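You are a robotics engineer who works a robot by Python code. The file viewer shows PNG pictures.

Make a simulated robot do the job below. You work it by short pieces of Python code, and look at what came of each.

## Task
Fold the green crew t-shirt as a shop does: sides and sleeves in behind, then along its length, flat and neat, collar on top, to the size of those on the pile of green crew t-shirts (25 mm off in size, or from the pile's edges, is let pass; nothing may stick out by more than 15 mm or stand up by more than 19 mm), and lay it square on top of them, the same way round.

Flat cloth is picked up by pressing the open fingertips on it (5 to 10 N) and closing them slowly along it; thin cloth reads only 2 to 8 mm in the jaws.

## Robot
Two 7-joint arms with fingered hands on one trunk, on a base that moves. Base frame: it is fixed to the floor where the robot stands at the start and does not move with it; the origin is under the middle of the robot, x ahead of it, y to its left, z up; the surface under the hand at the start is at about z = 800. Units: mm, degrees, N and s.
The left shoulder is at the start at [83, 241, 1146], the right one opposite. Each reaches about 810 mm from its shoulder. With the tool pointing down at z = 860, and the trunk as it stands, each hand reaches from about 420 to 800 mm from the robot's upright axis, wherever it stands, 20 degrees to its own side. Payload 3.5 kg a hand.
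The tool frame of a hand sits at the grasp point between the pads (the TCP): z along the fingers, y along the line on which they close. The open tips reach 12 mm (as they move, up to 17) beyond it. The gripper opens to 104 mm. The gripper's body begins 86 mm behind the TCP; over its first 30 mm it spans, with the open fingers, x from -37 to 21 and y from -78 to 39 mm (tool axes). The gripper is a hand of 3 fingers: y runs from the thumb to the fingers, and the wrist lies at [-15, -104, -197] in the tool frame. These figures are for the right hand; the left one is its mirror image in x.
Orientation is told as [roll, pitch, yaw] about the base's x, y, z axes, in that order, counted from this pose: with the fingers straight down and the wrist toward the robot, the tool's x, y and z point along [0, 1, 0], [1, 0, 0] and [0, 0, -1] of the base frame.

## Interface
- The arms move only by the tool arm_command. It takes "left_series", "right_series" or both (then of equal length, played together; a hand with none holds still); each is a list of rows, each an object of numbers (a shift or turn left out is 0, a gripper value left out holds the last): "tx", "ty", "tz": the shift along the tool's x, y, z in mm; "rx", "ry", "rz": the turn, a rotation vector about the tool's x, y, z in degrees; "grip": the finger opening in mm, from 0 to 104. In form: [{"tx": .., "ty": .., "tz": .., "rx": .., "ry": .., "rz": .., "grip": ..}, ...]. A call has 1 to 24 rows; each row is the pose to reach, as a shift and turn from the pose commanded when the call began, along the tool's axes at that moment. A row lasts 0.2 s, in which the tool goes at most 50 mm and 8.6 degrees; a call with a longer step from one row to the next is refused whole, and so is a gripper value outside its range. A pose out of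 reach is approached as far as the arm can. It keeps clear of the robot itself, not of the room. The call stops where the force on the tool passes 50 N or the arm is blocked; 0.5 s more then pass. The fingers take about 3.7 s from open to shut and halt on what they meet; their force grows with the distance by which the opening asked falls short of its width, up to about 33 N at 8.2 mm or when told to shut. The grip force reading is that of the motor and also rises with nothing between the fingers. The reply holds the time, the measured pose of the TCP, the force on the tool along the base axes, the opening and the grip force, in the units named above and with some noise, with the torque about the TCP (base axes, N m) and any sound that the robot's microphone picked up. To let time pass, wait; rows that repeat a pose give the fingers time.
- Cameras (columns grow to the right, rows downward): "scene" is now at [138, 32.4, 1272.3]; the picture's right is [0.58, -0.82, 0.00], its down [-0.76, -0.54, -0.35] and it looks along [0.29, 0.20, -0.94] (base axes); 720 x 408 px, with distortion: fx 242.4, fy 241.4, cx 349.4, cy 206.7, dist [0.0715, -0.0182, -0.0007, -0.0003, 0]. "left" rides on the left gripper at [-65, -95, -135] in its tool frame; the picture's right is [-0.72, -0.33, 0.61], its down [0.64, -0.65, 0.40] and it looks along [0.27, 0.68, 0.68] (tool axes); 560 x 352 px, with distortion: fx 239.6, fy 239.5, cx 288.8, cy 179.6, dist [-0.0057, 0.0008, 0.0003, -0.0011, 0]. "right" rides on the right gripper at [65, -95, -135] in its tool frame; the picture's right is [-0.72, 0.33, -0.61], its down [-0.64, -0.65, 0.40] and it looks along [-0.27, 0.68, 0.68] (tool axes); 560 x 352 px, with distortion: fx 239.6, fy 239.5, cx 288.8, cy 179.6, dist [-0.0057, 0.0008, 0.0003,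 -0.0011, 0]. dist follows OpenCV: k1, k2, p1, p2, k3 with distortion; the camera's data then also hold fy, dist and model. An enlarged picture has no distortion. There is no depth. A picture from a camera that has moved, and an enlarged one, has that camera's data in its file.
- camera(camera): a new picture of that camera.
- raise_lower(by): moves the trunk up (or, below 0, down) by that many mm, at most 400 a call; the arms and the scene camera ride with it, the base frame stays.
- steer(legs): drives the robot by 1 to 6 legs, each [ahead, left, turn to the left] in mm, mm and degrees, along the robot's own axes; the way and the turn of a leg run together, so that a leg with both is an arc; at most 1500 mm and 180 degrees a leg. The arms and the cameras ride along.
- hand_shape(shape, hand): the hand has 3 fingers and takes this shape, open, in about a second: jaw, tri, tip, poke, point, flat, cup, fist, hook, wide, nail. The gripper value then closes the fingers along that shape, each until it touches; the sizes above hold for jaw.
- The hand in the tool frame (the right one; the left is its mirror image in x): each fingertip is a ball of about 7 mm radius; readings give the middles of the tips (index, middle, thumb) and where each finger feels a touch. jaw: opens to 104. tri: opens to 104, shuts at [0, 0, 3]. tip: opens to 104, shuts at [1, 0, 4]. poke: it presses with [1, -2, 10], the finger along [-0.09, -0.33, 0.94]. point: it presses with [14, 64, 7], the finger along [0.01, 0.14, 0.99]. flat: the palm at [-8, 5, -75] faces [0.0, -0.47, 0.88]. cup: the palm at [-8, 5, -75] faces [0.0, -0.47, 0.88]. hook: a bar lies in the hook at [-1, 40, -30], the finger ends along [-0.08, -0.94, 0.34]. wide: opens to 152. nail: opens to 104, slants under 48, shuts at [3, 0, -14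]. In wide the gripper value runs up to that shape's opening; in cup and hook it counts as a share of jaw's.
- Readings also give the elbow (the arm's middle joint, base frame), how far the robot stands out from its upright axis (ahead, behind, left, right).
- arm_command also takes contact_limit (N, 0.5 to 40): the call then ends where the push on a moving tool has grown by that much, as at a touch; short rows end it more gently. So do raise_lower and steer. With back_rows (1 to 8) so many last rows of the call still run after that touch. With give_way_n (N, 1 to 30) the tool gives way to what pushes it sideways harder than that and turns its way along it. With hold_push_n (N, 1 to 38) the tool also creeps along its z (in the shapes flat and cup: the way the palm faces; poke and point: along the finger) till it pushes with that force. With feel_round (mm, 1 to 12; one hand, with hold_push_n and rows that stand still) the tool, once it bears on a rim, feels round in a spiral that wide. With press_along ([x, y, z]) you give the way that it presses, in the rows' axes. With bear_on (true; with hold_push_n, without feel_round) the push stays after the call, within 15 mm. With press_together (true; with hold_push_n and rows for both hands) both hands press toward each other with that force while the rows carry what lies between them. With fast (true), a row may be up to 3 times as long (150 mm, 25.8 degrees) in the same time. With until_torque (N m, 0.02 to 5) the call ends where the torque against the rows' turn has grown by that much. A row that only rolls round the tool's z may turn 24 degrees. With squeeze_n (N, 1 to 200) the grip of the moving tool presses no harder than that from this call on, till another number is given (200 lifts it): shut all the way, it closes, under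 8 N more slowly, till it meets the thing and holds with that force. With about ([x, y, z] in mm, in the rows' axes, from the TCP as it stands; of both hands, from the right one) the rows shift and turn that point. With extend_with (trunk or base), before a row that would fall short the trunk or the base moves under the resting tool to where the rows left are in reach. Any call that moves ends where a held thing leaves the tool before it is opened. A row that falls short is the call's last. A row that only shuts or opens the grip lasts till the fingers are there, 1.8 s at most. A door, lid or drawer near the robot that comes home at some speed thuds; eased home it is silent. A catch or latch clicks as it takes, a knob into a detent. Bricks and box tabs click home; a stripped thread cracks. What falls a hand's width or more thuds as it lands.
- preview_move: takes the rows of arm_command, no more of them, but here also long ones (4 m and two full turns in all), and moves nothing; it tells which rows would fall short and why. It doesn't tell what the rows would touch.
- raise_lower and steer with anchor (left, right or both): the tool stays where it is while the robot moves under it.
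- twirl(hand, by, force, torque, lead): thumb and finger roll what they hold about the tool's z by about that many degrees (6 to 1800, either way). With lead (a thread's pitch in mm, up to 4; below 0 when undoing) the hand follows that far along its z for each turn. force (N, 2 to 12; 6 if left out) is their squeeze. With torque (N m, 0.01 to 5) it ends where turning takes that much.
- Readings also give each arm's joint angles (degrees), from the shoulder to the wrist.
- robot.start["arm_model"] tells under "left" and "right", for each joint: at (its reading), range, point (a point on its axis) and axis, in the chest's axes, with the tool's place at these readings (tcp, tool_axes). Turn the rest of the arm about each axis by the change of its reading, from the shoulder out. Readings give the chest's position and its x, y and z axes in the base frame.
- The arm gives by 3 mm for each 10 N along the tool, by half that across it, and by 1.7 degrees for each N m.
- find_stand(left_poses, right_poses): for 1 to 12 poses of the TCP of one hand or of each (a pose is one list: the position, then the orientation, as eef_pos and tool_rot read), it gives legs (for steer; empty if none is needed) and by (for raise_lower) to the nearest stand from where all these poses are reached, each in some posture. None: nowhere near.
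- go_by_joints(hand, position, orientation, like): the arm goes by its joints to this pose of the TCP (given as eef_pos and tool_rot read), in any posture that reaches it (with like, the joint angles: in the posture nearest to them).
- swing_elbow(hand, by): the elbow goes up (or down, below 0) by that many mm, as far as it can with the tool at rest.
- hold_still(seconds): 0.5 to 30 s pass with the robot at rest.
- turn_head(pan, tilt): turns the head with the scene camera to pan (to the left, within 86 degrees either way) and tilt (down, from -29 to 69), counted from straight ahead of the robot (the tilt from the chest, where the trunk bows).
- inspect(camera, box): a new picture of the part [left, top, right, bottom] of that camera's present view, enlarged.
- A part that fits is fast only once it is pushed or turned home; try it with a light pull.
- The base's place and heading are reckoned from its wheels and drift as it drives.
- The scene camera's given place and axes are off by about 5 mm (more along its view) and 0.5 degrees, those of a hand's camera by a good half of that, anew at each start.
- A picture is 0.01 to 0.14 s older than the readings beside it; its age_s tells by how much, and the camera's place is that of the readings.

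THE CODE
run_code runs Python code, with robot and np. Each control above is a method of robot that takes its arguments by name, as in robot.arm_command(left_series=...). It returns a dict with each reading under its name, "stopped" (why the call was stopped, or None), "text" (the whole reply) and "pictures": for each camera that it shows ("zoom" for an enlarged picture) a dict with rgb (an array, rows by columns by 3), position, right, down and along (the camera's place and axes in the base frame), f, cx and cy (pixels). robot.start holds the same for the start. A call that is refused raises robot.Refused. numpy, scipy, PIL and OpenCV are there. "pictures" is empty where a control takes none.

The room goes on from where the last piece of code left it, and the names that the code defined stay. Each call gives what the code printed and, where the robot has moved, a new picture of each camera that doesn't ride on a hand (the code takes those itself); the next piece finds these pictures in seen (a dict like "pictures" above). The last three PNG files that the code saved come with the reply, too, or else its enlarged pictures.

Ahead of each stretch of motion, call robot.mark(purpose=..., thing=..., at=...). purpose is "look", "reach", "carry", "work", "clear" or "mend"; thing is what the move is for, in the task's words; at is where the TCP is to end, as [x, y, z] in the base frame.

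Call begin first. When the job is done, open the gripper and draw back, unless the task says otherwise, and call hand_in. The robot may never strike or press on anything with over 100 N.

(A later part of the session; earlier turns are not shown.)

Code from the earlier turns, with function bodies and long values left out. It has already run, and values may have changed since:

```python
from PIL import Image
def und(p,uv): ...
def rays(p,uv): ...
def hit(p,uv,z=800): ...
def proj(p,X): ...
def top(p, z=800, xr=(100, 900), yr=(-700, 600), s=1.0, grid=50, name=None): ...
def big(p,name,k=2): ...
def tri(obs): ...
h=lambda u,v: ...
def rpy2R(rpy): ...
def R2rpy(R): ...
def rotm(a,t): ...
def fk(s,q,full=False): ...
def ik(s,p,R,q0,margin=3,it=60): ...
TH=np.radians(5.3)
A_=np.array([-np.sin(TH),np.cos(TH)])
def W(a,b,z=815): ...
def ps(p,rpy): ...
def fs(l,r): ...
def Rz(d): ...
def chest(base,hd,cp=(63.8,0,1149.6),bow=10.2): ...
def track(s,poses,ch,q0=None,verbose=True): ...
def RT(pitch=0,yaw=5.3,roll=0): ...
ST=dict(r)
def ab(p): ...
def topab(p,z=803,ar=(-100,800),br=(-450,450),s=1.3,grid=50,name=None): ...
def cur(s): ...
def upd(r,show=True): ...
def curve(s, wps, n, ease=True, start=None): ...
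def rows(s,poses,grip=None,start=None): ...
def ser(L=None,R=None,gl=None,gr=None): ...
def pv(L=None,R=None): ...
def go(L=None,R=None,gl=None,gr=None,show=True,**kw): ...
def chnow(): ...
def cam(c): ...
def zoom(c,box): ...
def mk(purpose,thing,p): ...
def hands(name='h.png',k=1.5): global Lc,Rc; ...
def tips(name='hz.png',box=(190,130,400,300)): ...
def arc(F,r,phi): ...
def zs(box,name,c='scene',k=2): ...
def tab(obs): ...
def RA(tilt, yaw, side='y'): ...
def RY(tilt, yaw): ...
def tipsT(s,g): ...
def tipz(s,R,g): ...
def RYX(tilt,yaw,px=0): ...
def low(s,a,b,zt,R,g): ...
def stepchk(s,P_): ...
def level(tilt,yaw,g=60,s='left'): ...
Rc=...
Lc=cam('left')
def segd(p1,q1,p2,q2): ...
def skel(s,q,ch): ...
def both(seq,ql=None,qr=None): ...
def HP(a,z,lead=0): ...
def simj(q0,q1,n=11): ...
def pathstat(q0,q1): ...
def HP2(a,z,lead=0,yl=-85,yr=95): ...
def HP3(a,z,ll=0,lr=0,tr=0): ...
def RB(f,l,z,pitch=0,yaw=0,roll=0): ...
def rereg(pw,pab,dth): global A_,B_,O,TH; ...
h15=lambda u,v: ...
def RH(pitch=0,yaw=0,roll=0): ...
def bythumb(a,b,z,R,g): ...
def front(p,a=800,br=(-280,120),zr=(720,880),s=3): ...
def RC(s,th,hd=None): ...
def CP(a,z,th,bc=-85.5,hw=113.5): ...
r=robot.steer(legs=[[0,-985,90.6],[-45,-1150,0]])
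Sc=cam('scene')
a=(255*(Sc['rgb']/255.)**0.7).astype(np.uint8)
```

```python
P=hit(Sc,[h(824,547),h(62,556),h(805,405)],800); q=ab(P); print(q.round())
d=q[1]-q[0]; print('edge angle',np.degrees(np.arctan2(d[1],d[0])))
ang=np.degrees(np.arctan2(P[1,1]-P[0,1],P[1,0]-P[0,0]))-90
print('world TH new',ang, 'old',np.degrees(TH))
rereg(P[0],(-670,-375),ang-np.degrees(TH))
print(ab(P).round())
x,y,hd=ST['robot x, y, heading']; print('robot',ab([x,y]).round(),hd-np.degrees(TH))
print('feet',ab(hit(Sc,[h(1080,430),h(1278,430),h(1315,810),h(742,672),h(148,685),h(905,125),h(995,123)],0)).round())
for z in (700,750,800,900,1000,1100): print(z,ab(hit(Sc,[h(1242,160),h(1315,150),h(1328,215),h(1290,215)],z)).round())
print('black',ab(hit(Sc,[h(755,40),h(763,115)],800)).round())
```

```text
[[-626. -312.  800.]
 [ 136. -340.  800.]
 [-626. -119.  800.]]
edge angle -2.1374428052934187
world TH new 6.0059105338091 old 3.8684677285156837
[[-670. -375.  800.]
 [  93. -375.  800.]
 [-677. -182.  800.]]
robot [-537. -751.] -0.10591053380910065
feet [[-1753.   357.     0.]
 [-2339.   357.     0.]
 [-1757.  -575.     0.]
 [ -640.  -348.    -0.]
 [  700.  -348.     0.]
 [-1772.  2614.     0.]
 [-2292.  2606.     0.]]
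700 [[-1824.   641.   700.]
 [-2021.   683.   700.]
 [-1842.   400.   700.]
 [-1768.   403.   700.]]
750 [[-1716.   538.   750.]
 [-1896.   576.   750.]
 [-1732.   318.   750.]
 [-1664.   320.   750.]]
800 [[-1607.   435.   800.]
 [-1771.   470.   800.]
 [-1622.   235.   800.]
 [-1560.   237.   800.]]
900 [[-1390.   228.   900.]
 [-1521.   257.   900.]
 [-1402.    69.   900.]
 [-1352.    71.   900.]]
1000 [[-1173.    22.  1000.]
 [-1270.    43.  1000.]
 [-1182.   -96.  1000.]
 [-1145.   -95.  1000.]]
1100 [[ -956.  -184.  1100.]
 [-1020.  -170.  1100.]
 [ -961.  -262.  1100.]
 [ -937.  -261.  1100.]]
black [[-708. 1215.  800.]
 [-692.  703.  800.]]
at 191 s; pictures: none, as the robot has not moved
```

```python
x,y,hd=ST['robot x, y, heading']
s0=np.array([x,y]); e0=W(-1250,200)[:2]; turn=np.degrees(TH)+90-hd
Rt=Rz(turn)[:2,:2]; C=np.linalg.solve(np.eye(2)-Rt,e0-Rt@s0)
cb=Rz(hd)[:2,:2].T@(C-s0); w=np.radians(turn)
leg=[round(float(cb[1]*w)),round(float(-cb[0]*w)),round(float(turn),1)]
print(leg,'corner clearance',np.linalg.norm(C-s0)-np.linalg.norm(C-W(-670,-375)[:2]))
mk('carry','green crew t-shirt',W(-713,200,1135))
r=robot.steer(legs=[leg]); upd(r); print(r['text'][-600:])
x,y,hd=ST['robot x, y, heading']; print('robot',ab([x,y]).round(),hd-np.degrees(TH))
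Sc=cam('scene'); a=(255*(Sc['rgb']/255.)**0.7).astype(np.uint8)
Image.fromarray(a).resize((1440,816),Image.LANCZOS).save('s.png'); hands()
```

```text
[188, -1308, 90.1] corner clearance 319.90022387318595
t 197.4 stopped None
  left ab [-708.8   69.  1134.9] rot [-17.0, -2.8, 93.0] F [2.3, -0.6, -1.1] w 0.7 gf 19.9 q [  83.   22.  -29.  108.   54. -112.   54.]
  right ab [-697.7  298.2 1134.4] rot [16.8, -2.6, 103.9] F [-0.2, -0.6, 0.1] w 0.2 gf 20.1 q [  89.   31.  -40.  108.   63. -102.   58.]
  # cut short: leg 1
 -0.6, 0.1]
right_ft_torque: [0.03, -0.07, -0.05]
right_width: 0.2
right_gripper_force: 20.1
right_shape: jaw
right_fingertips: [[8.4, 4.8, 4.2], [-10.3, 7.3, 4.7], [0.8, -11.2, 2.7]]
right_joint angles: [88.9, 30.8, -39.6, 107.5, 62.9, -101.8, 57.6]
right_elbow: [1213.0, -952.0, 1115.0]
trunk travel left (down, up): [-243.0, 511.0]
robot x, y, heading: [886.8, -1355.5, 98.1]
stands out: [590.0, 240.0, 410.0, 450.0]
chest position: [877.3, -1289.5, 1149.1]
chest axes: [[-0.137, 0.9745, -0.1775], [-0.9903, -0.1393, -0.0002], [-0.025, 0.1758, 0.9841]]
head pan, tilt: [0.0, 52.1]
cut short: leg 1
robot [-1242.   200.] 92.0940894661909
at 198 s; pictures: scene, s.png, h.png
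```

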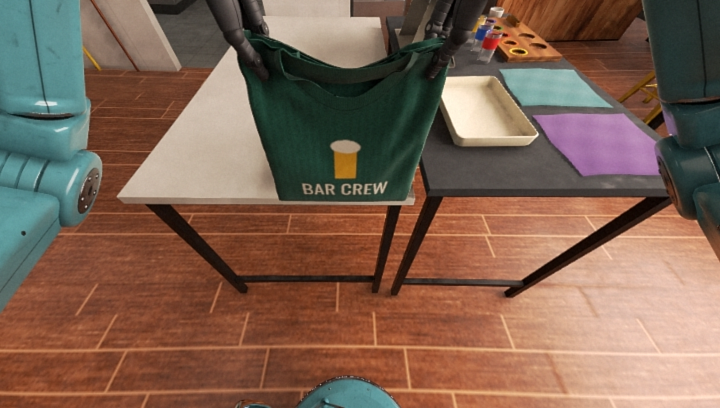

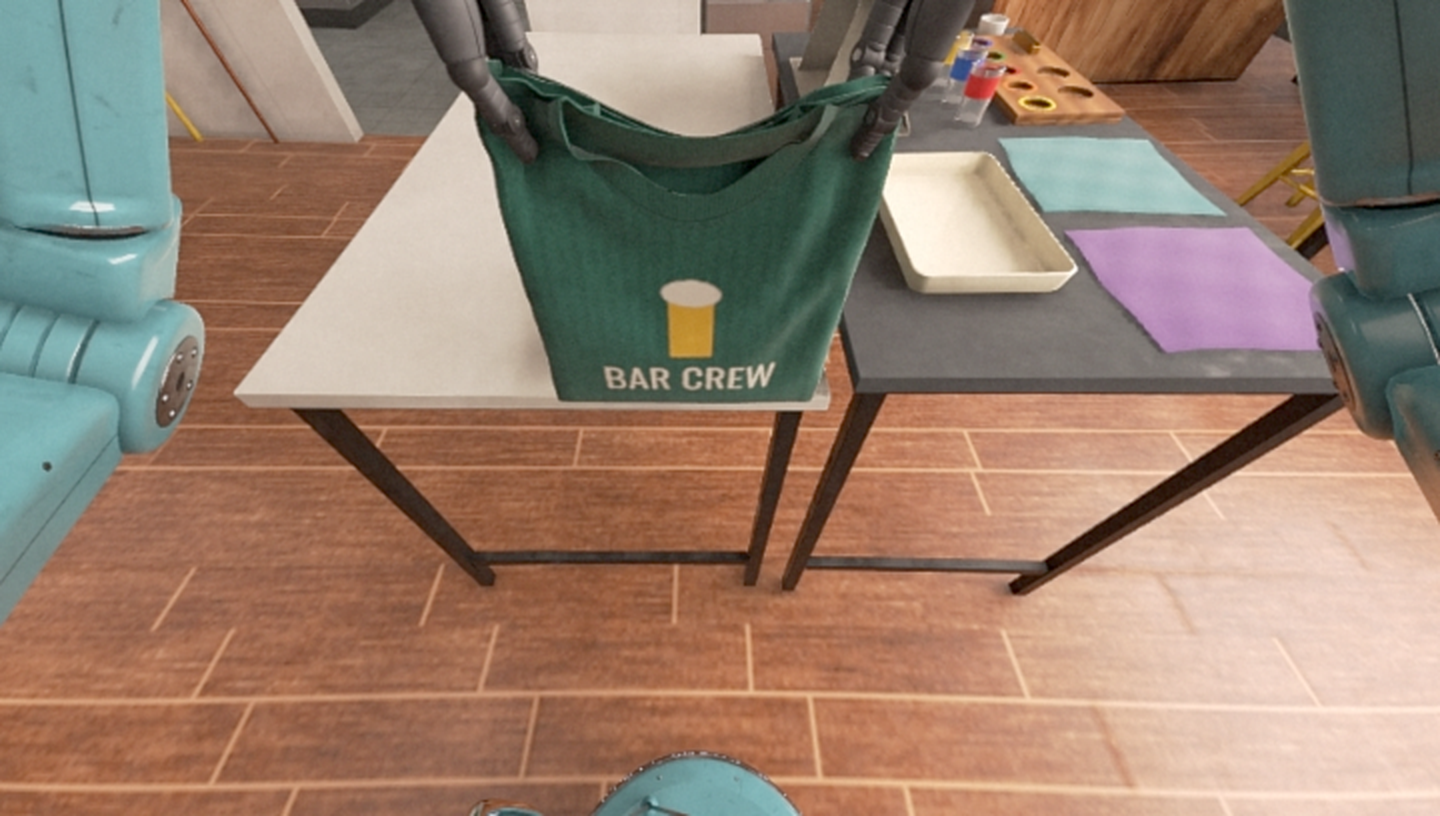

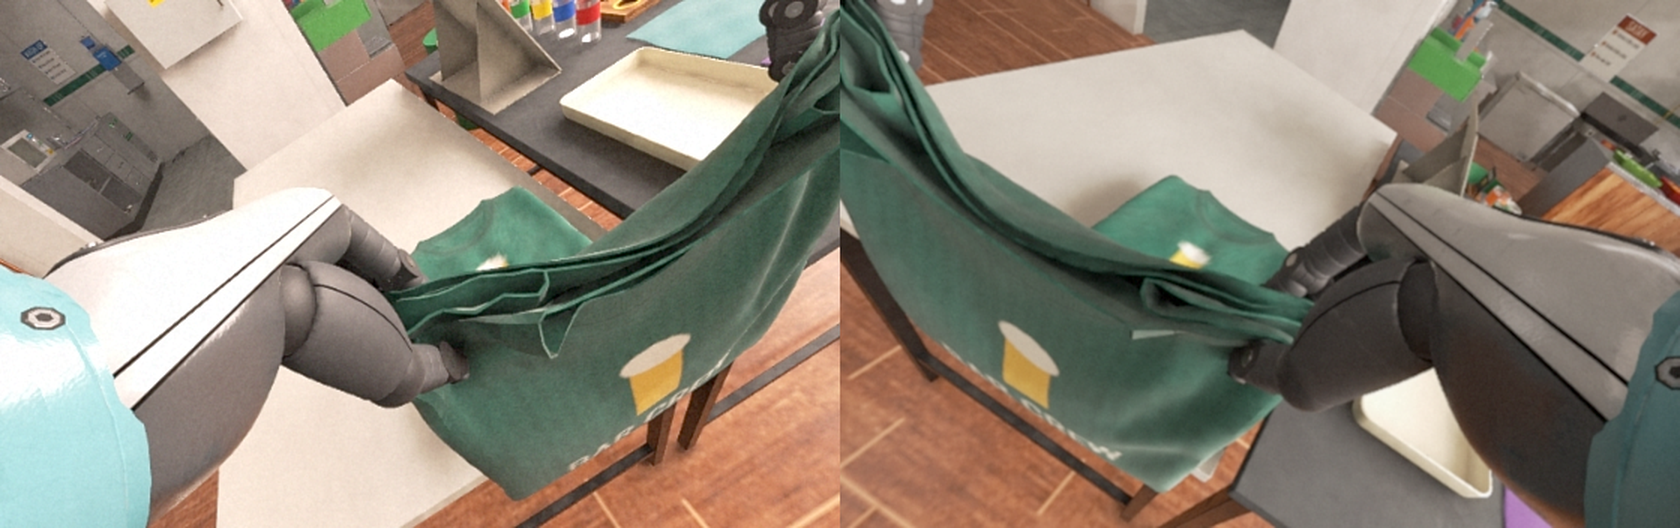

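```python
P=hit(Sc,[h(235,393),h(829,394),h(760,34),h(460,96)],800); print(ab(P).round())
ang=np.degrees(np.arctan2(P[1,1]-P[0,1],P[1,0]-P[0,0])); print('end edge dir',ang)
ang2=np.degrees(np.arctan2(P[2,1]-P[1,1],P[2,0]-P[1,0]))-90; ang3=np.degrees(np.arctan2(P[3,1]-P[0,1],P[3,0]-P[0,0]))-90; print(ang2,ang3,np.linalg.norm(P[1]-P[0]))
zl=zoom('left',[250,90,430,220]); zr=zoom('right',[140,90,320,220])
a=np.hstack([zl['rgb'],zr['rgb']]); print(a.shape); Image.fromarray((255*(a/255.)**0.75).astype(np.uint8)).resize((int(a.shape[1]*1.5),int(a.shape[0]*1.5)),Image.LANCZOS).save('z.png')
zg=zoom('right',[230,130,400,290]); zh=zoom('left',[200,130,370,290])
a=np.hstack([zh['rgb'],zg['rgb']]); print(a.shape); Image.fromarray((255*(a/255.)**0.6).astype(np.uint8)).resize((int(a.shape[1]*1.5),int(a.shape[0]*1.5)),Image.LANCZOS).save('g.png')
```

```text
[[-674. -409.  800.]
 [-648.  351.  800.]
 [ 783.  315.  800.]
 [ 280. -437.  800.]]
end edge dir 7.984204174306757
7.455828828479184 7.707856884455694 760.2123144423517
(350, 1120, 3)
(350, 1120, 3)
at 198 s; pictures: z.png, g.png
```

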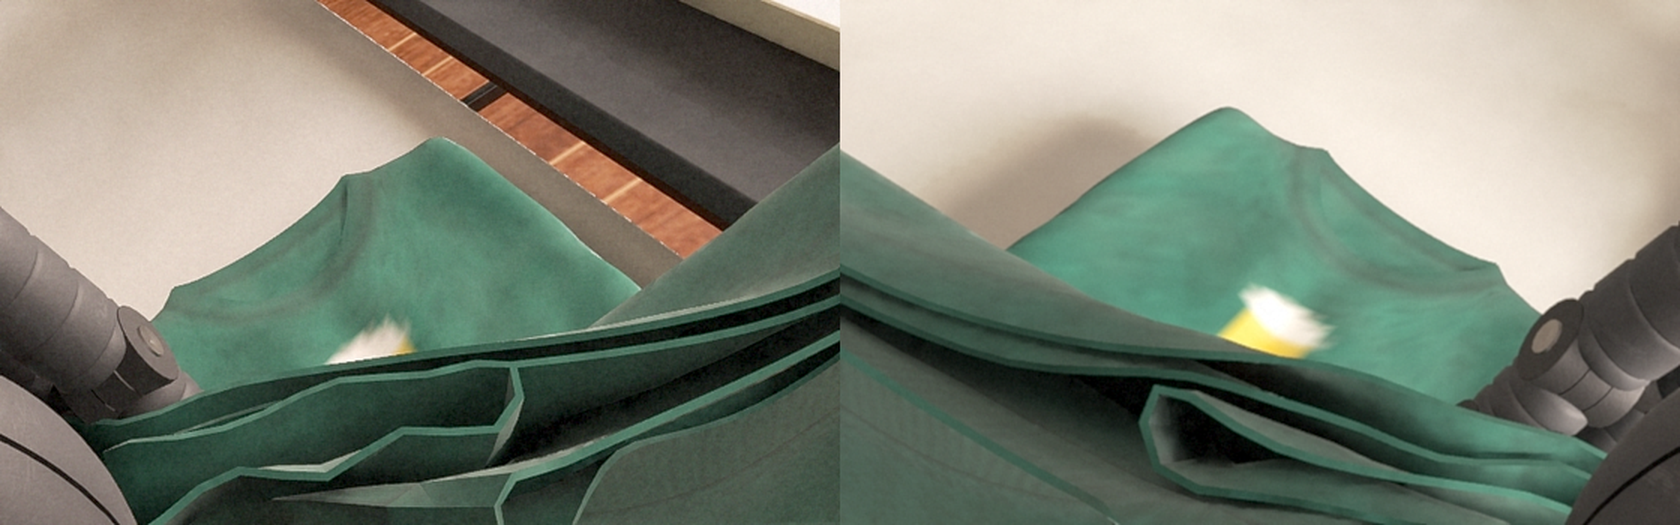

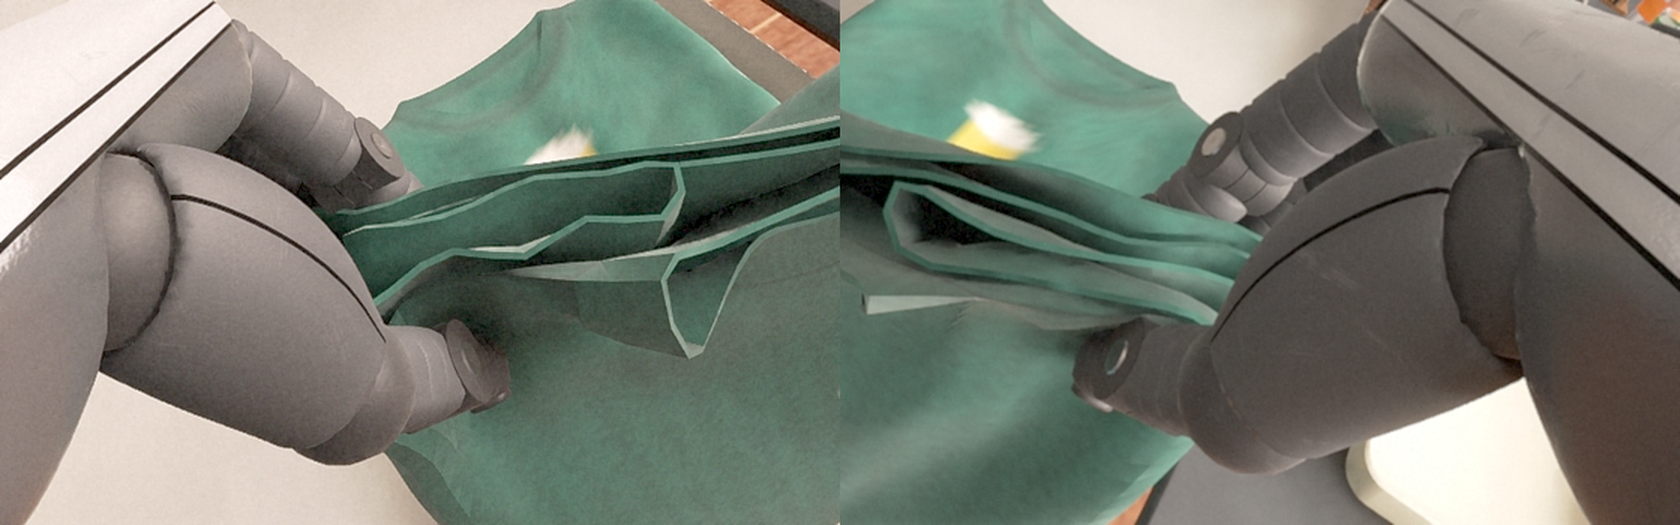

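```python
rereg(P[0],(-670,-375),7.7-np.degrees(TH))
print(ab(P).round())
x,y,hd=ST['robot x, y, heading']; print('robot',ab([x,y]).round(),hd-np.degrees(TH))
z15=lambda u,v:((u+.5)/1.5-.5,(v+.5)/1.5-.5)
print('tip -b',tab([(zl,z15(175,288)),(zr,z15(485,150))]))
print('tip +b',tab([(zl,z15(344,177)),(zr,z15(656,263))]))
for z in (845,850,855,860): print(z,'sh +b',ab(hit(zl,[z15(438,138)],z)).round(),'sh -b',ab(hit(zr,[z15(388,107)],z)).round())
print('pkg bottom L',tab([(Sc,h(560,401)),(Lc,h15(516,500))]))
print('pkg bottom R',tab([(Sc,h(812,402)),(Rc,h15(1160-840,492))]))
print('glass top',tab([(Sc,h(690,293)),(Lc,h15(657,355)),(Rc,h15(1030-840,347))]))
for s in ('left','right'): print(s,ab(cur(s)[0]).round(1))
print('far corner by hand cams',tab([(Lc,h15(390,78)),(Rc,h15(1396-840,134))]), ab(hit(Lc,[h15(390,78)],800)).round(),ab(hit(Rc,[h15(1396-840,134),h15(1242-840,30)],800)).round())
print('near corner L',ab(hit(Lc,[h15(216,512)],800)).round())
print(proj(Sc,np.array([cur('left')[0],cur('right')[0]]))*2)
```

```text
[[-670. -375.  800.]
 [-666.  385.  800.]
 [ 765.  391.  800.]
 [ 284. -375.  800.]]
robot [-1256.   216.] 90.39999999999999
tip -b (array([-291.,  123.,  845.]), [1.3, 1.3])
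tip +b (array([-286.,  267.,  842.]), [1.0, 1.0])
845 sh +b [[-307.  333.  845.]] sh -b [[-313.   55.  845.]]
850 sh +b [[-313.  331.  850.]] sh -b [[-319.   58.  850.]]
855 sh +b [[-319.  328.  855.]] sh -b [[-325.   61.  855.]]
860 sh +b [[-325.  326.  860.]] sh -b [[-331.   64.  860.]]
pkg bottom L (array([-732.,   59.,  865.]), [3.2, 3.2])
pkg bottom R (array([-736.,  342.,  868.]), [1.2, 1.2])
glass top (array([-741.,  209., 1022.]), [3.5, 0.9, 3.2])
left [-719.2  101.3 1134.9]
right [-714.9  330.7 1134.4]
far corner by hand cams (array([774., 398., 789.]), [8.6, 8.6]) [[766. 395. 800.]] [[ 709.  395.  800.]
 [ 726. -356.  800.]]
near corner L [[-516. -366.  800.]]
[[537.91457771 140.79748984]
 [864.63700378 139.46109138]]
at 198 s; pictures: none, as the robot has not moved
```

```python
i1=topab(Lc,850,(-680,-230),(0,400),1.8); i2=topab(Rc,850,(-680,-230),(0,400),1.8)
Image.fromarray(np.hstack([i1,i2])).save('t.png')
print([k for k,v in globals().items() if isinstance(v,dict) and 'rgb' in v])
```

```text
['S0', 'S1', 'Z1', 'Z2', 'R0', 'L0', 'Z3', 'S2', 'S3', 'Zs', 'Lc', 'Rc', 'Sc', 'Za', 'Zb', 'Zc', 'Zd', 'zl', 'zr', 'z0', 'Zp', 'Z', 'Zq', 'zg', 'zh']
at 198 s; pictures: t.png
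```

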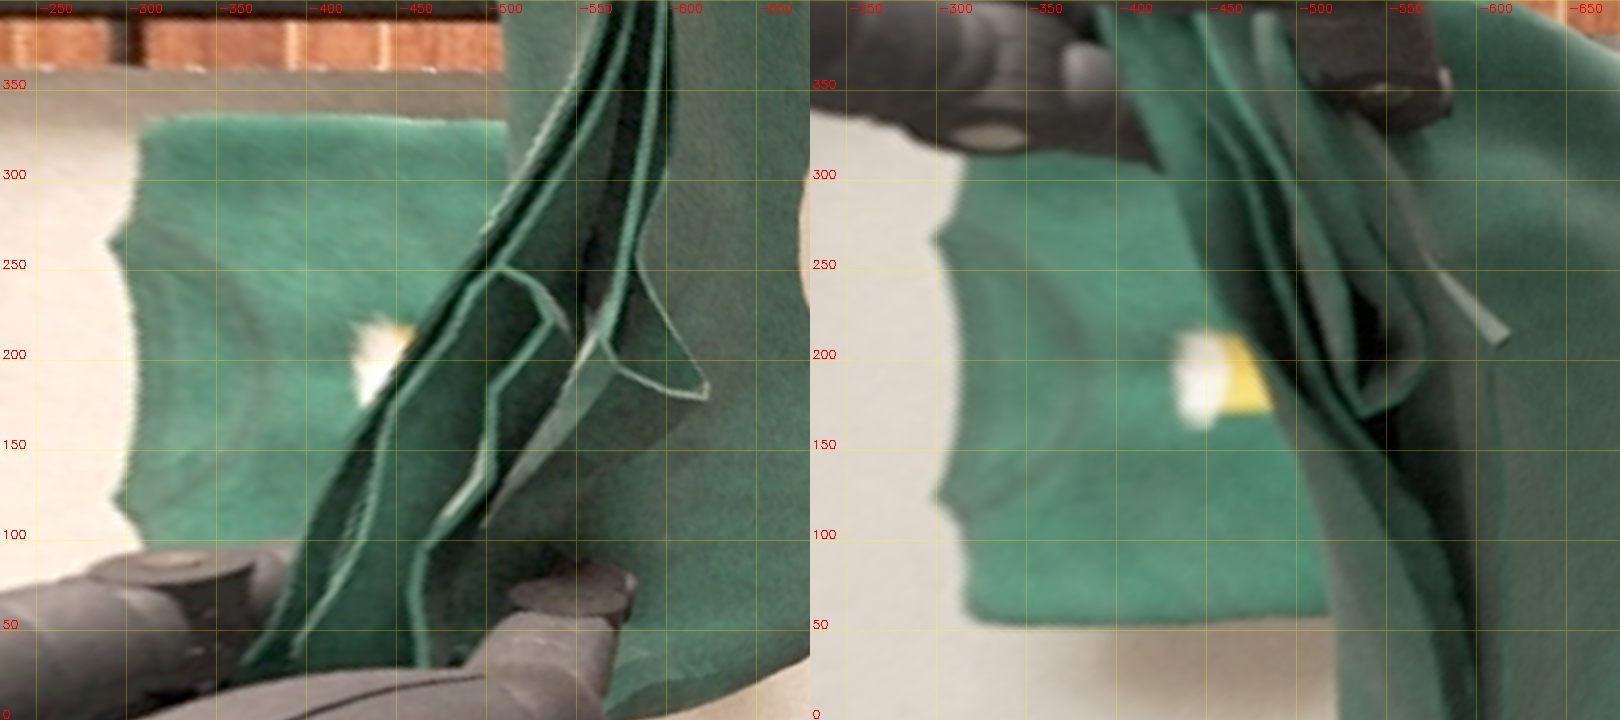

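```python
print('feet',ab(hit(Sc,[h(487,586),h(752,586),h(790,590)],0)).round())
x,y,hd=ST['robot x, y, heading']
def PB(f,z,th,lc=0,hw=114.5):
    x,y,hd=ST['robot x, y, heading']
    return [(np.array([x,y,0])+Rz(hd)@np.array([f,lc+sg*hw,z]),RC(s,th,hd)) for s,sg in(('left',1),('right',-1))]
ch=chnow()
path=[(537,1135,70),(450,1120,73),(390,1110,76),(335,1100,80),(405,1070,90),(485,1000,100),(540,930,108),(565,890,112),(575,885,116),(575,885,122),(575,885,128),(600,920,112),(640,960,105)]
both([(ch,*PB(*p)) for p in path]);
print([ (j['range']) for j in robot.start['arm_model']['left']['joints']] if 'joints' in robot.start['arm_model']['left'] else robot.start['arm_model']['left'])
```

```text
feet [[-651. -339.    0.]
 [-652.  352.    0.]
 [-661.  450.    0.]]
[-720.   98. 1135.] L 0 [  83   22  -29  109   54 -111   53] R 0 [  89   30  -40  108   63 -102   59] gap 203 elb [-893. -128. 1084.] [-899.  592. 1115.]
[-807.   99. 1120.] L 0 [  86   33  -35  126   70 -112   73] R 0 [  86   33  -36  126   71 -111   73] gap 203 elb [-912. -176. 1102.] [-908.  606. 1104.]
[-867.   99. 1110.] L 0 [  89   37  -37  137   81 -112   86] R 0 [  89   37  -37  136   81 -112   86] gap 203 elb [-921. -194. 1118.] [-916.  622. 1118.]
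[-922.  100. 1100.] L 10 [  94   38  -39  141   93 -111   97] R 10 [  93   38  -38  141   93 -112   97] gap 197 elb [-923. -199. 1141.] [-917.  625. 1138.]
[-852.   99. 1070.] L 0 [  85   39  -42  127   85 -108   82] R 0 [  84   38  -42  127   84 -108   82] gap 203 elb [-927. -199. 1101.] [-921.  625. 1098.]
[-772.   99. 1000.] L 0 [  79   34  -49  104   78 -102   65] R 0 [  78   33  -48  104   77 -102   64] gap 203 elb [-921. -177. 1068.] [-916.  603. 1066.]
[-717.   98.  930.] L 0 [ 77  27 -53  80  75 -97  50] R 0 [ 77  26 -53  80  75 -97  50] gap 203 elb [-907. -141. 1053.] [-903.  567. 1051.]
[-692.   98.  890.] L 0 [ 78  21 -56  64  74 -94  41] R 0 [ 78  20 -55  63  74 -95  41] gap 203 elb [-897. -112. 1050.] [-893.  538. 1049.]
[-682.   98.  885.] L 0 [ 81  16 -56  51  75 -95  36] R 0 [ 80  16 -56  50  75 -96  36] gap 203 elb [-887.  -87. 1061.] [-883.  513. 1061.]
[-682.   98.  885.] L 0 [ 84  10 -57  36  77 -98  30] R 0 [ 84  10 -56  35  76 -99  30] gap 203 elb [-877.  -56. 1077.] [-874.  482. 1077.]
[-682.   98.  885.] L 5 [ 90   1 -58  11  77 -99  19] R 6 [ 90   0 -57  11  76 -99  19] gap 205 elb [-871.   -5. 1107.] [-869.  432. 1107.]
[-657.   98.  920.] L 0 [ 86  14 -57  46  76 -95  33] R 0 [ 86  14 -57  45  75 -95  33] gap 203 elb [-878.  -77. 1089.] [-874.  503. 1089.]
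[-617.   97.  960.] L 0 [ 94  10 -57  35  74 -91  27] R 0 [ 93   9 -56  34  73 -91  26] gap 203 elb [-870.  -54. 1126.] [-867.  479. 1126.]
{'at': [41.57, 66.09, 1.79, 138.98, 70.78, -104.87, 44.9], 'range': [[-66.0, 170.0], [-23.0, 147.0], [-147.0, 147.0], [2.0, 144.0], [-164.0, 164.0], [-115.0, 115.0], [-172.0, 172.0]], 'point': [[20.0, 173.5, 0.0], [20.0, 240.5, 0.0], [44.3, 323.2, -27.4], [122.1, 516.6, -71.8], [167.5, 473.4, -2.3], [219.6, 344.4, 126.1], [260.1, 344.4, 88.8]], 'axis': [[0.0, -1.0, 0.0], [0.7482, 0.0, 0.6635], [-0.2689, -0.9142, 0.3033], [0.6296, -0.4051, -0.6629], [-0.2755, 0.6814, -0.6781], [-0.4787, -0.7089, -0.518], [-0.735, 0.0008, 0.6781]], 'slides': [False, False, False, False, False, False, False], 'tcp': [357.7, 329.1, -49.3], 'tool_axes': [[0.0, 1.0, -0.0013], [0.9839, 0.0002, 0.1789], [0.1789, -0.0012, -0.9839]]}
at 198 s; pictures: none, as the robot has not moved
```

```python
HD=np.degrees(TH)+90
both([(chnow(),*PB(400,1078,82,hw=116.5))])
pl,pr=PB(400,1078,82,hw=116.5)
L=curve('left',[pl],7);R=curve('right',[pr],7)
print(stepchk('left',L),stepchk('right',R))
mk('carry','green crew t-shirt',W(-527,203,1078))
go(L,R)
x,y,hd=ST['robot x, y, heading']
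d=Rz(hd)[:2,:2].T@(W(-927,204)[:2]-np.array([x,y])); print(d,HD-hd)
Sc=cam('scene'); a=(255*(Sc['rgb']/255.)**0.7).astype(np.uint8)
Image.fromarray(a).resize((1440,816),Image.LANCZOS).save('s.png'); hands()
```

```text
[-857.   97. 1078.] L 0 [  82   36  -36  134   79 -112   83] R 0 [  81   36  -36  134   79 -112   82] gap 207 elb [-925. -191. 1086.] [-920.  619. 1086.]
(np.float64(27.211024396547472), np.float64(2.1890569977578025)) (np.float64(27.619915318333323), np.float64(2.155853327587916))
t 199.7 stopped None
  left ab [-857.1   97.9 1077.9] rot [-18.0, 9.0, 92.4] F [1.7, -0.7, -0.8] w 0.7 gf 19.7 q [ 92.  45. -49. 134.  84. -99.  84.]
  right ab [-855.   330.9 1077.7] rot [18.0, 9.0, 103.5] F [0.1, -0.3, 0.5] w 0.2 gf 20.0 q [ 92.  45. -49. 134.  84. -99.  84.]
  # left joints allow a turn about the tool's z of: [230.0, -140.0]
  # right joints allow a turn about the tool's z of: [140.0, -230.0]
[328.94492631  10.35079766] -0.3999999999999915
at 201 s; pictures: scene, s.png, h.png
```

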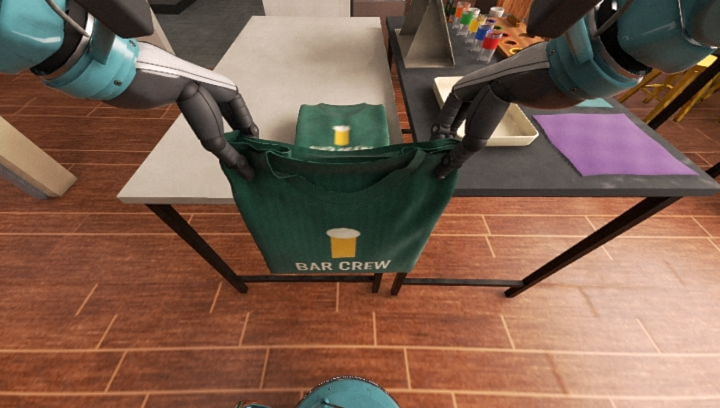

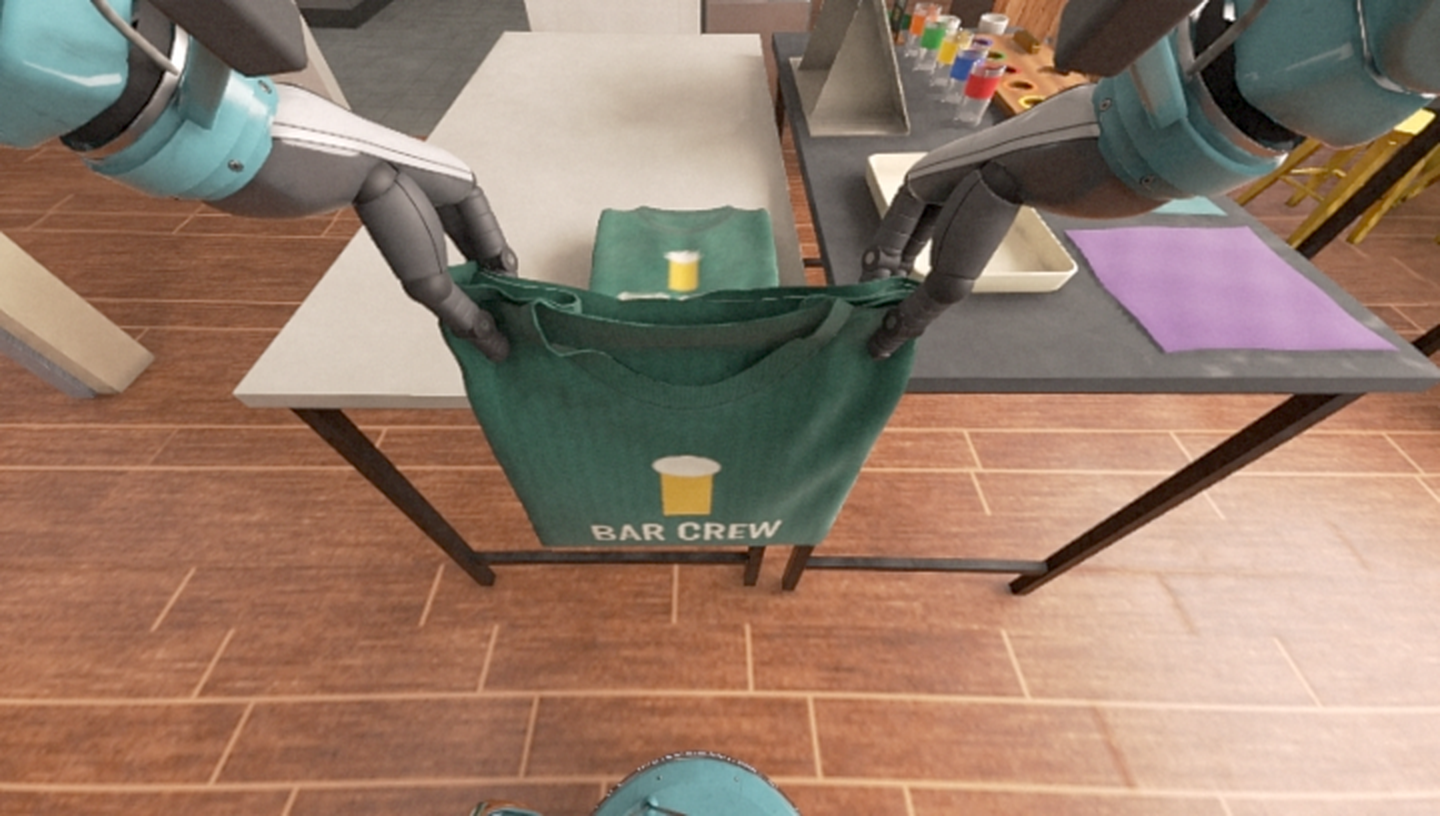

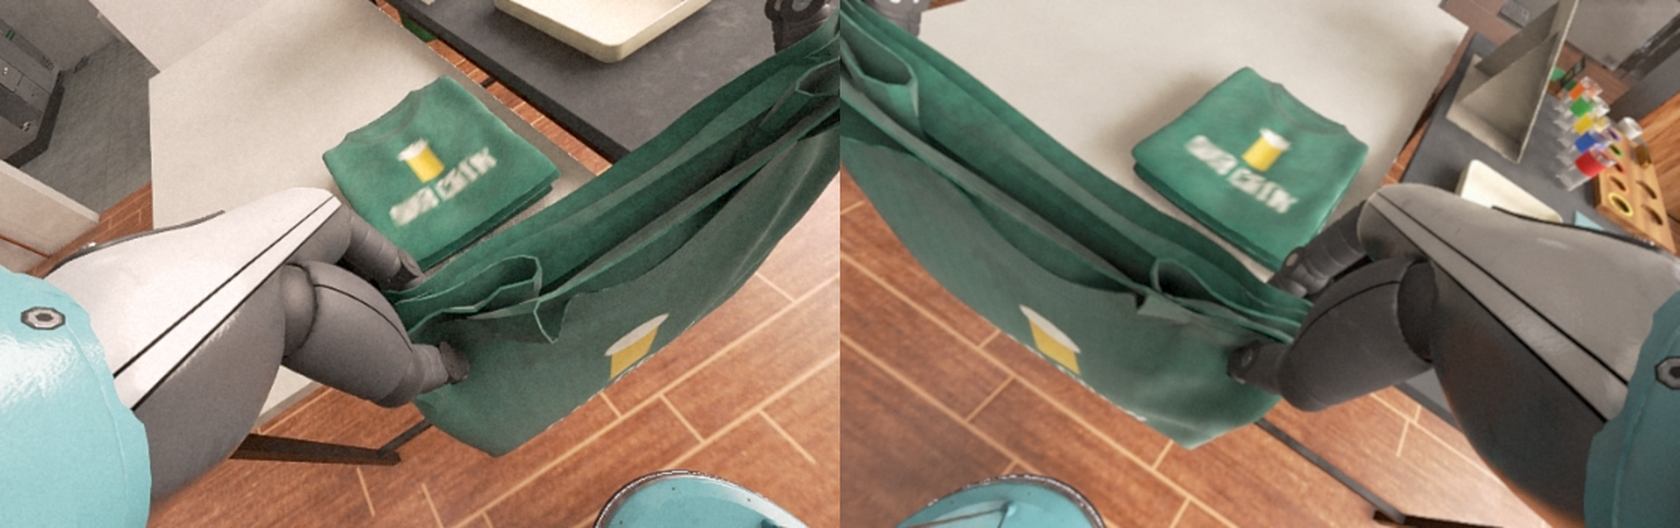

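```python
zl=zoom('left',[195,40,395,195]); zr=zoom('right',[175,35,375,190])
a=np.hstack([zl['rgb'],zr['rgb']]); Image.fromarray((255*(a/255.)**0.7).astype(np.uint8)).resize((int(a.shape[1]*1.5),int(a.shape[0]*1.5)),Image.LANCZOS).save('z.png')
i1=topab(Lc,850,(-680,-250),(10,380),1.25); i2=topab(Rc,850,(-680,-250),(10,380),1.25); i3=topab(Sc,850,(-680,-250),(10,380),1.25)
Image.fromarray(np.hstack([i1,i2,i3])).save('t.png')
print('pkg bottom L',tab([(Sc,h(541,545)),(Lc,h15(496,456))]))
print('pkg bottom R',tab([(Sc,h(822,545)),(Rc,h15(1188-840,448))]))
PL0,PR0,PS0=zl,zr,Sc
```

```text
pkg bottom L (array([-885.,   60.,  825.]), [3.8, 3.8])
pkg bottom R (array([-884.,  341.,  818.]), [2.2, 2.2])
at 201 s; pictures: z.png, t.png
```

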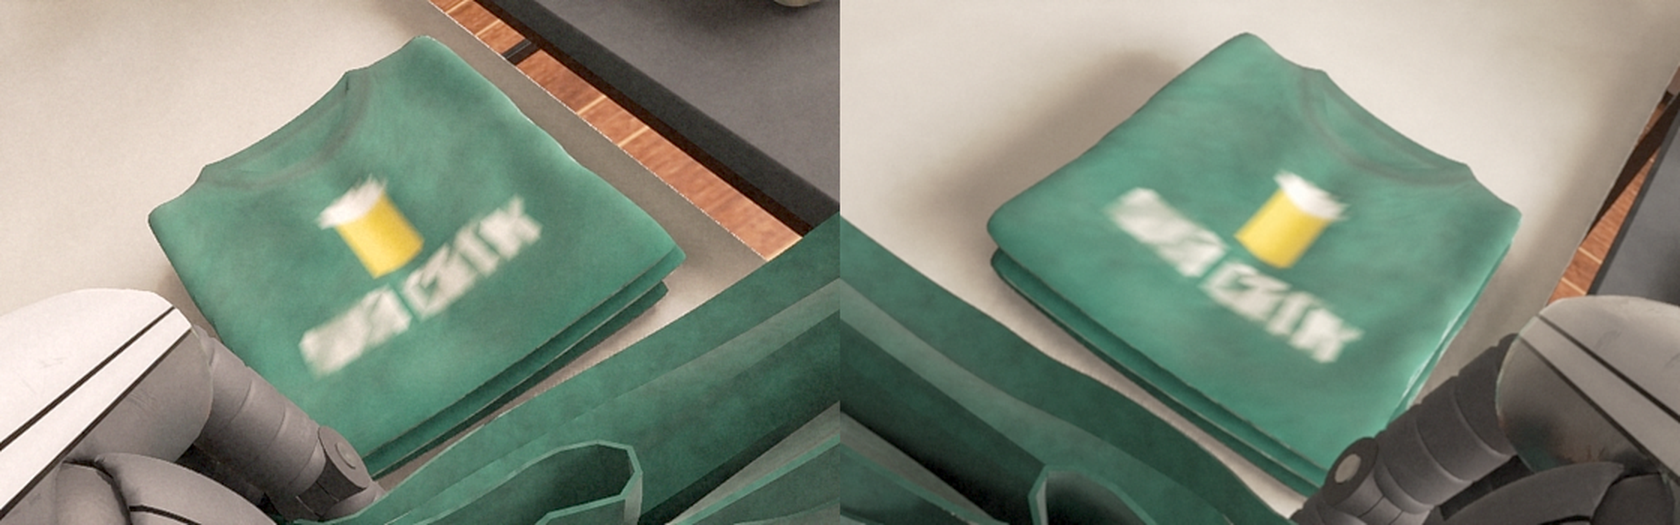

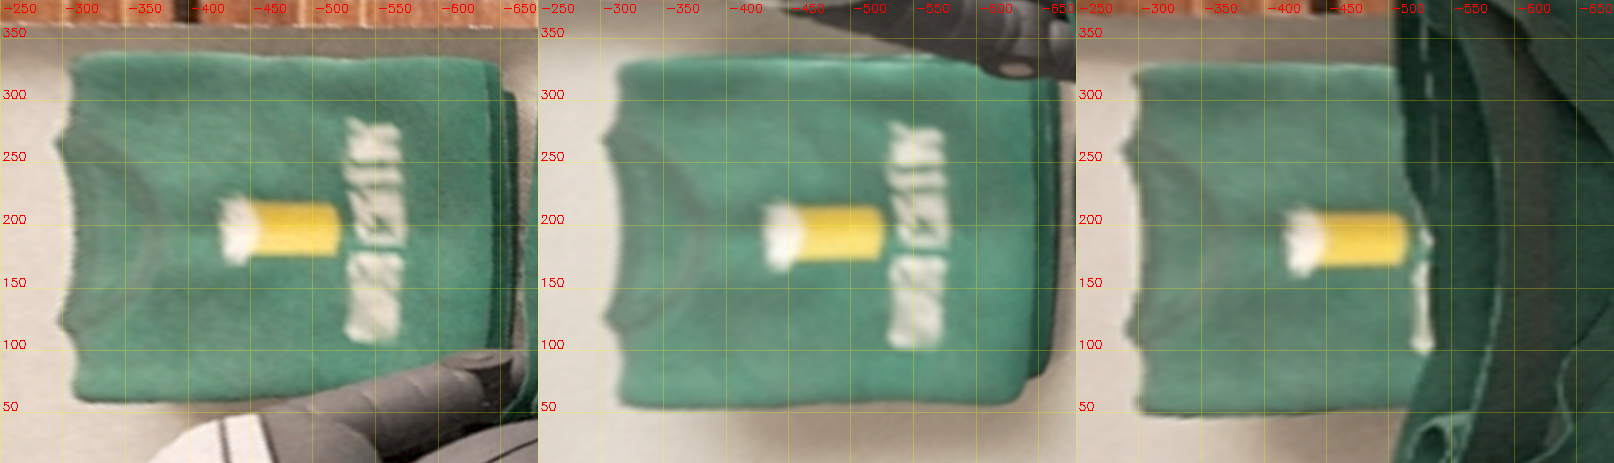

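```python
def bywidth(p,uv1,uv2,w):
    d=rays(p,[uv1,uv2]); o=np.array(p['position']); al=np.array(p['along'])
    d=d/(d@al)[:,None]; k=w/np.linalg.norm(d[0]-d[1]); return ab(o+k*d.mean(0)).round()
def ona(p,uv,a):
    d=rays(p,uv); o=np.array(p['position']); t=(a-ab(o)[0])/(d[:,:2]@A_); return ab(o+d*t[:,None]).round()
print('cam',ab(Sc['position']))
print('pic1 TCP -717 1135: text',bywidth(Sc,h(604,379),h(775,376),178),'bottom',bywidth(Sc,h(560,401),h(812,402),284),'foam',bywidth(Sc,h(660,293),h(722,293),55))
print('pic2 TCP -856 1078: text',bywidth(Sc,h(592,533),h(781,529),178),'bottom',bywidth(Sc,h(541,545),h(822,545),284),'foam',bywidth(Sc,h(652,466),h(721,466),55))
for a_ in(-720,-735,-750): print(a_,ona(Sc,[h(690,140),h(690,195),h(690,222),h(690,279),h(690,358),h(690,393),h(690,401)],a_)[:,2])
Z=zs([200,100,500,290],'z.png',k=2)
```

```text
cam [-1083.38904958   215.74823925  1291.7       ]
pic1 TCP -717 1135: text [-743.  204.  916.] bottom [-735.  199.  867.] foam [-733.  207. 1017.]
pic2 TCP -856 1078: text [-889.  203.  861.] bottom [-884.  197.  819.] foam [-879.  205.  961.]
-720 [1137. 1098. 1076. 1022.  922.  864.  850.]
-735 [1143. 1106. 1085. 1033.  937.  882.  868.]
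-750 [1150. 1114. 1094. 1044.  952.  900.  886.]
at 201 s; pictures: z.png
```

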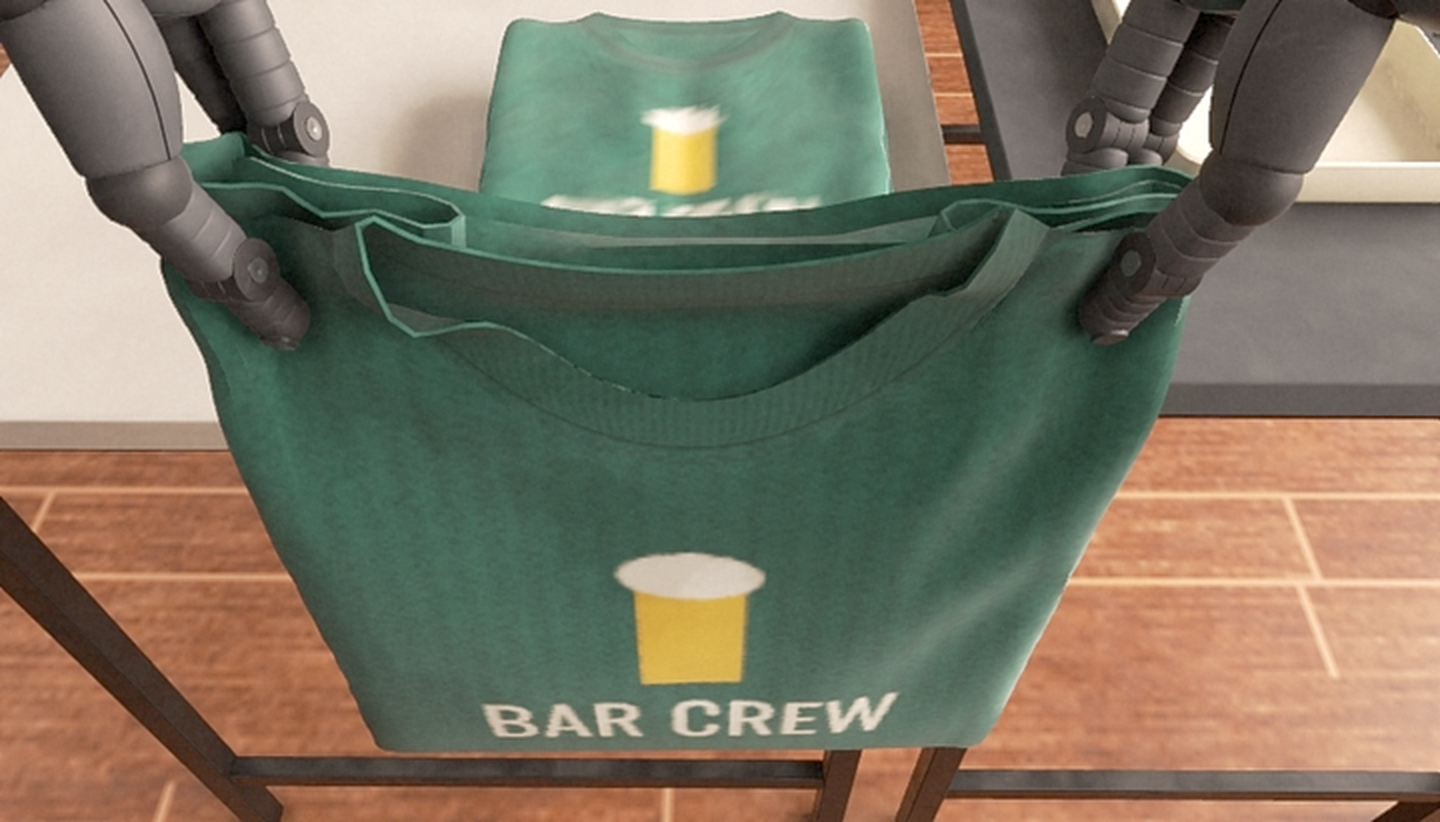

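```python
mk('carry','green crew t-shirt',W(-527,204,1078))
r=robot.steer(legs=[[329,7,0]]); upd(r)
x,y,hd=ST['robot x, y, heading']; print('robot',ab([x,y]).round(),hd-np.degrees(TH))
def scene():
    global Sc
    Sc=cam('scene'); a=(255*(Sc['rgb']/255.)**0.7).astype(np.uint8)
    Image.fromarray(a).resize((1440,816),Image.LANCZOS).save('s.png')
scene(); hands()
```

```text
t 203.8 stopped None
  left ab [-534.1   91.7 1077.8] rot [-18.0, 9.0, 92.4] F [2.0, -1.1, -0.6] w 0.7 gf 20.2 q [ 92.  45. -49. 134.  84. -99.  84.]
  right ab [-532.3  324.5 1077.5] rot [18.0, 9.0, 103.6] F [-0.4, -0.6, 0.6] w 0.2 gf 20.6 q [ 92.  45. -49. 134.  84. -99.  84.]
robot [-929.  210.] 90.2
at 204 s; pictures: scene, s.png, h.png
```

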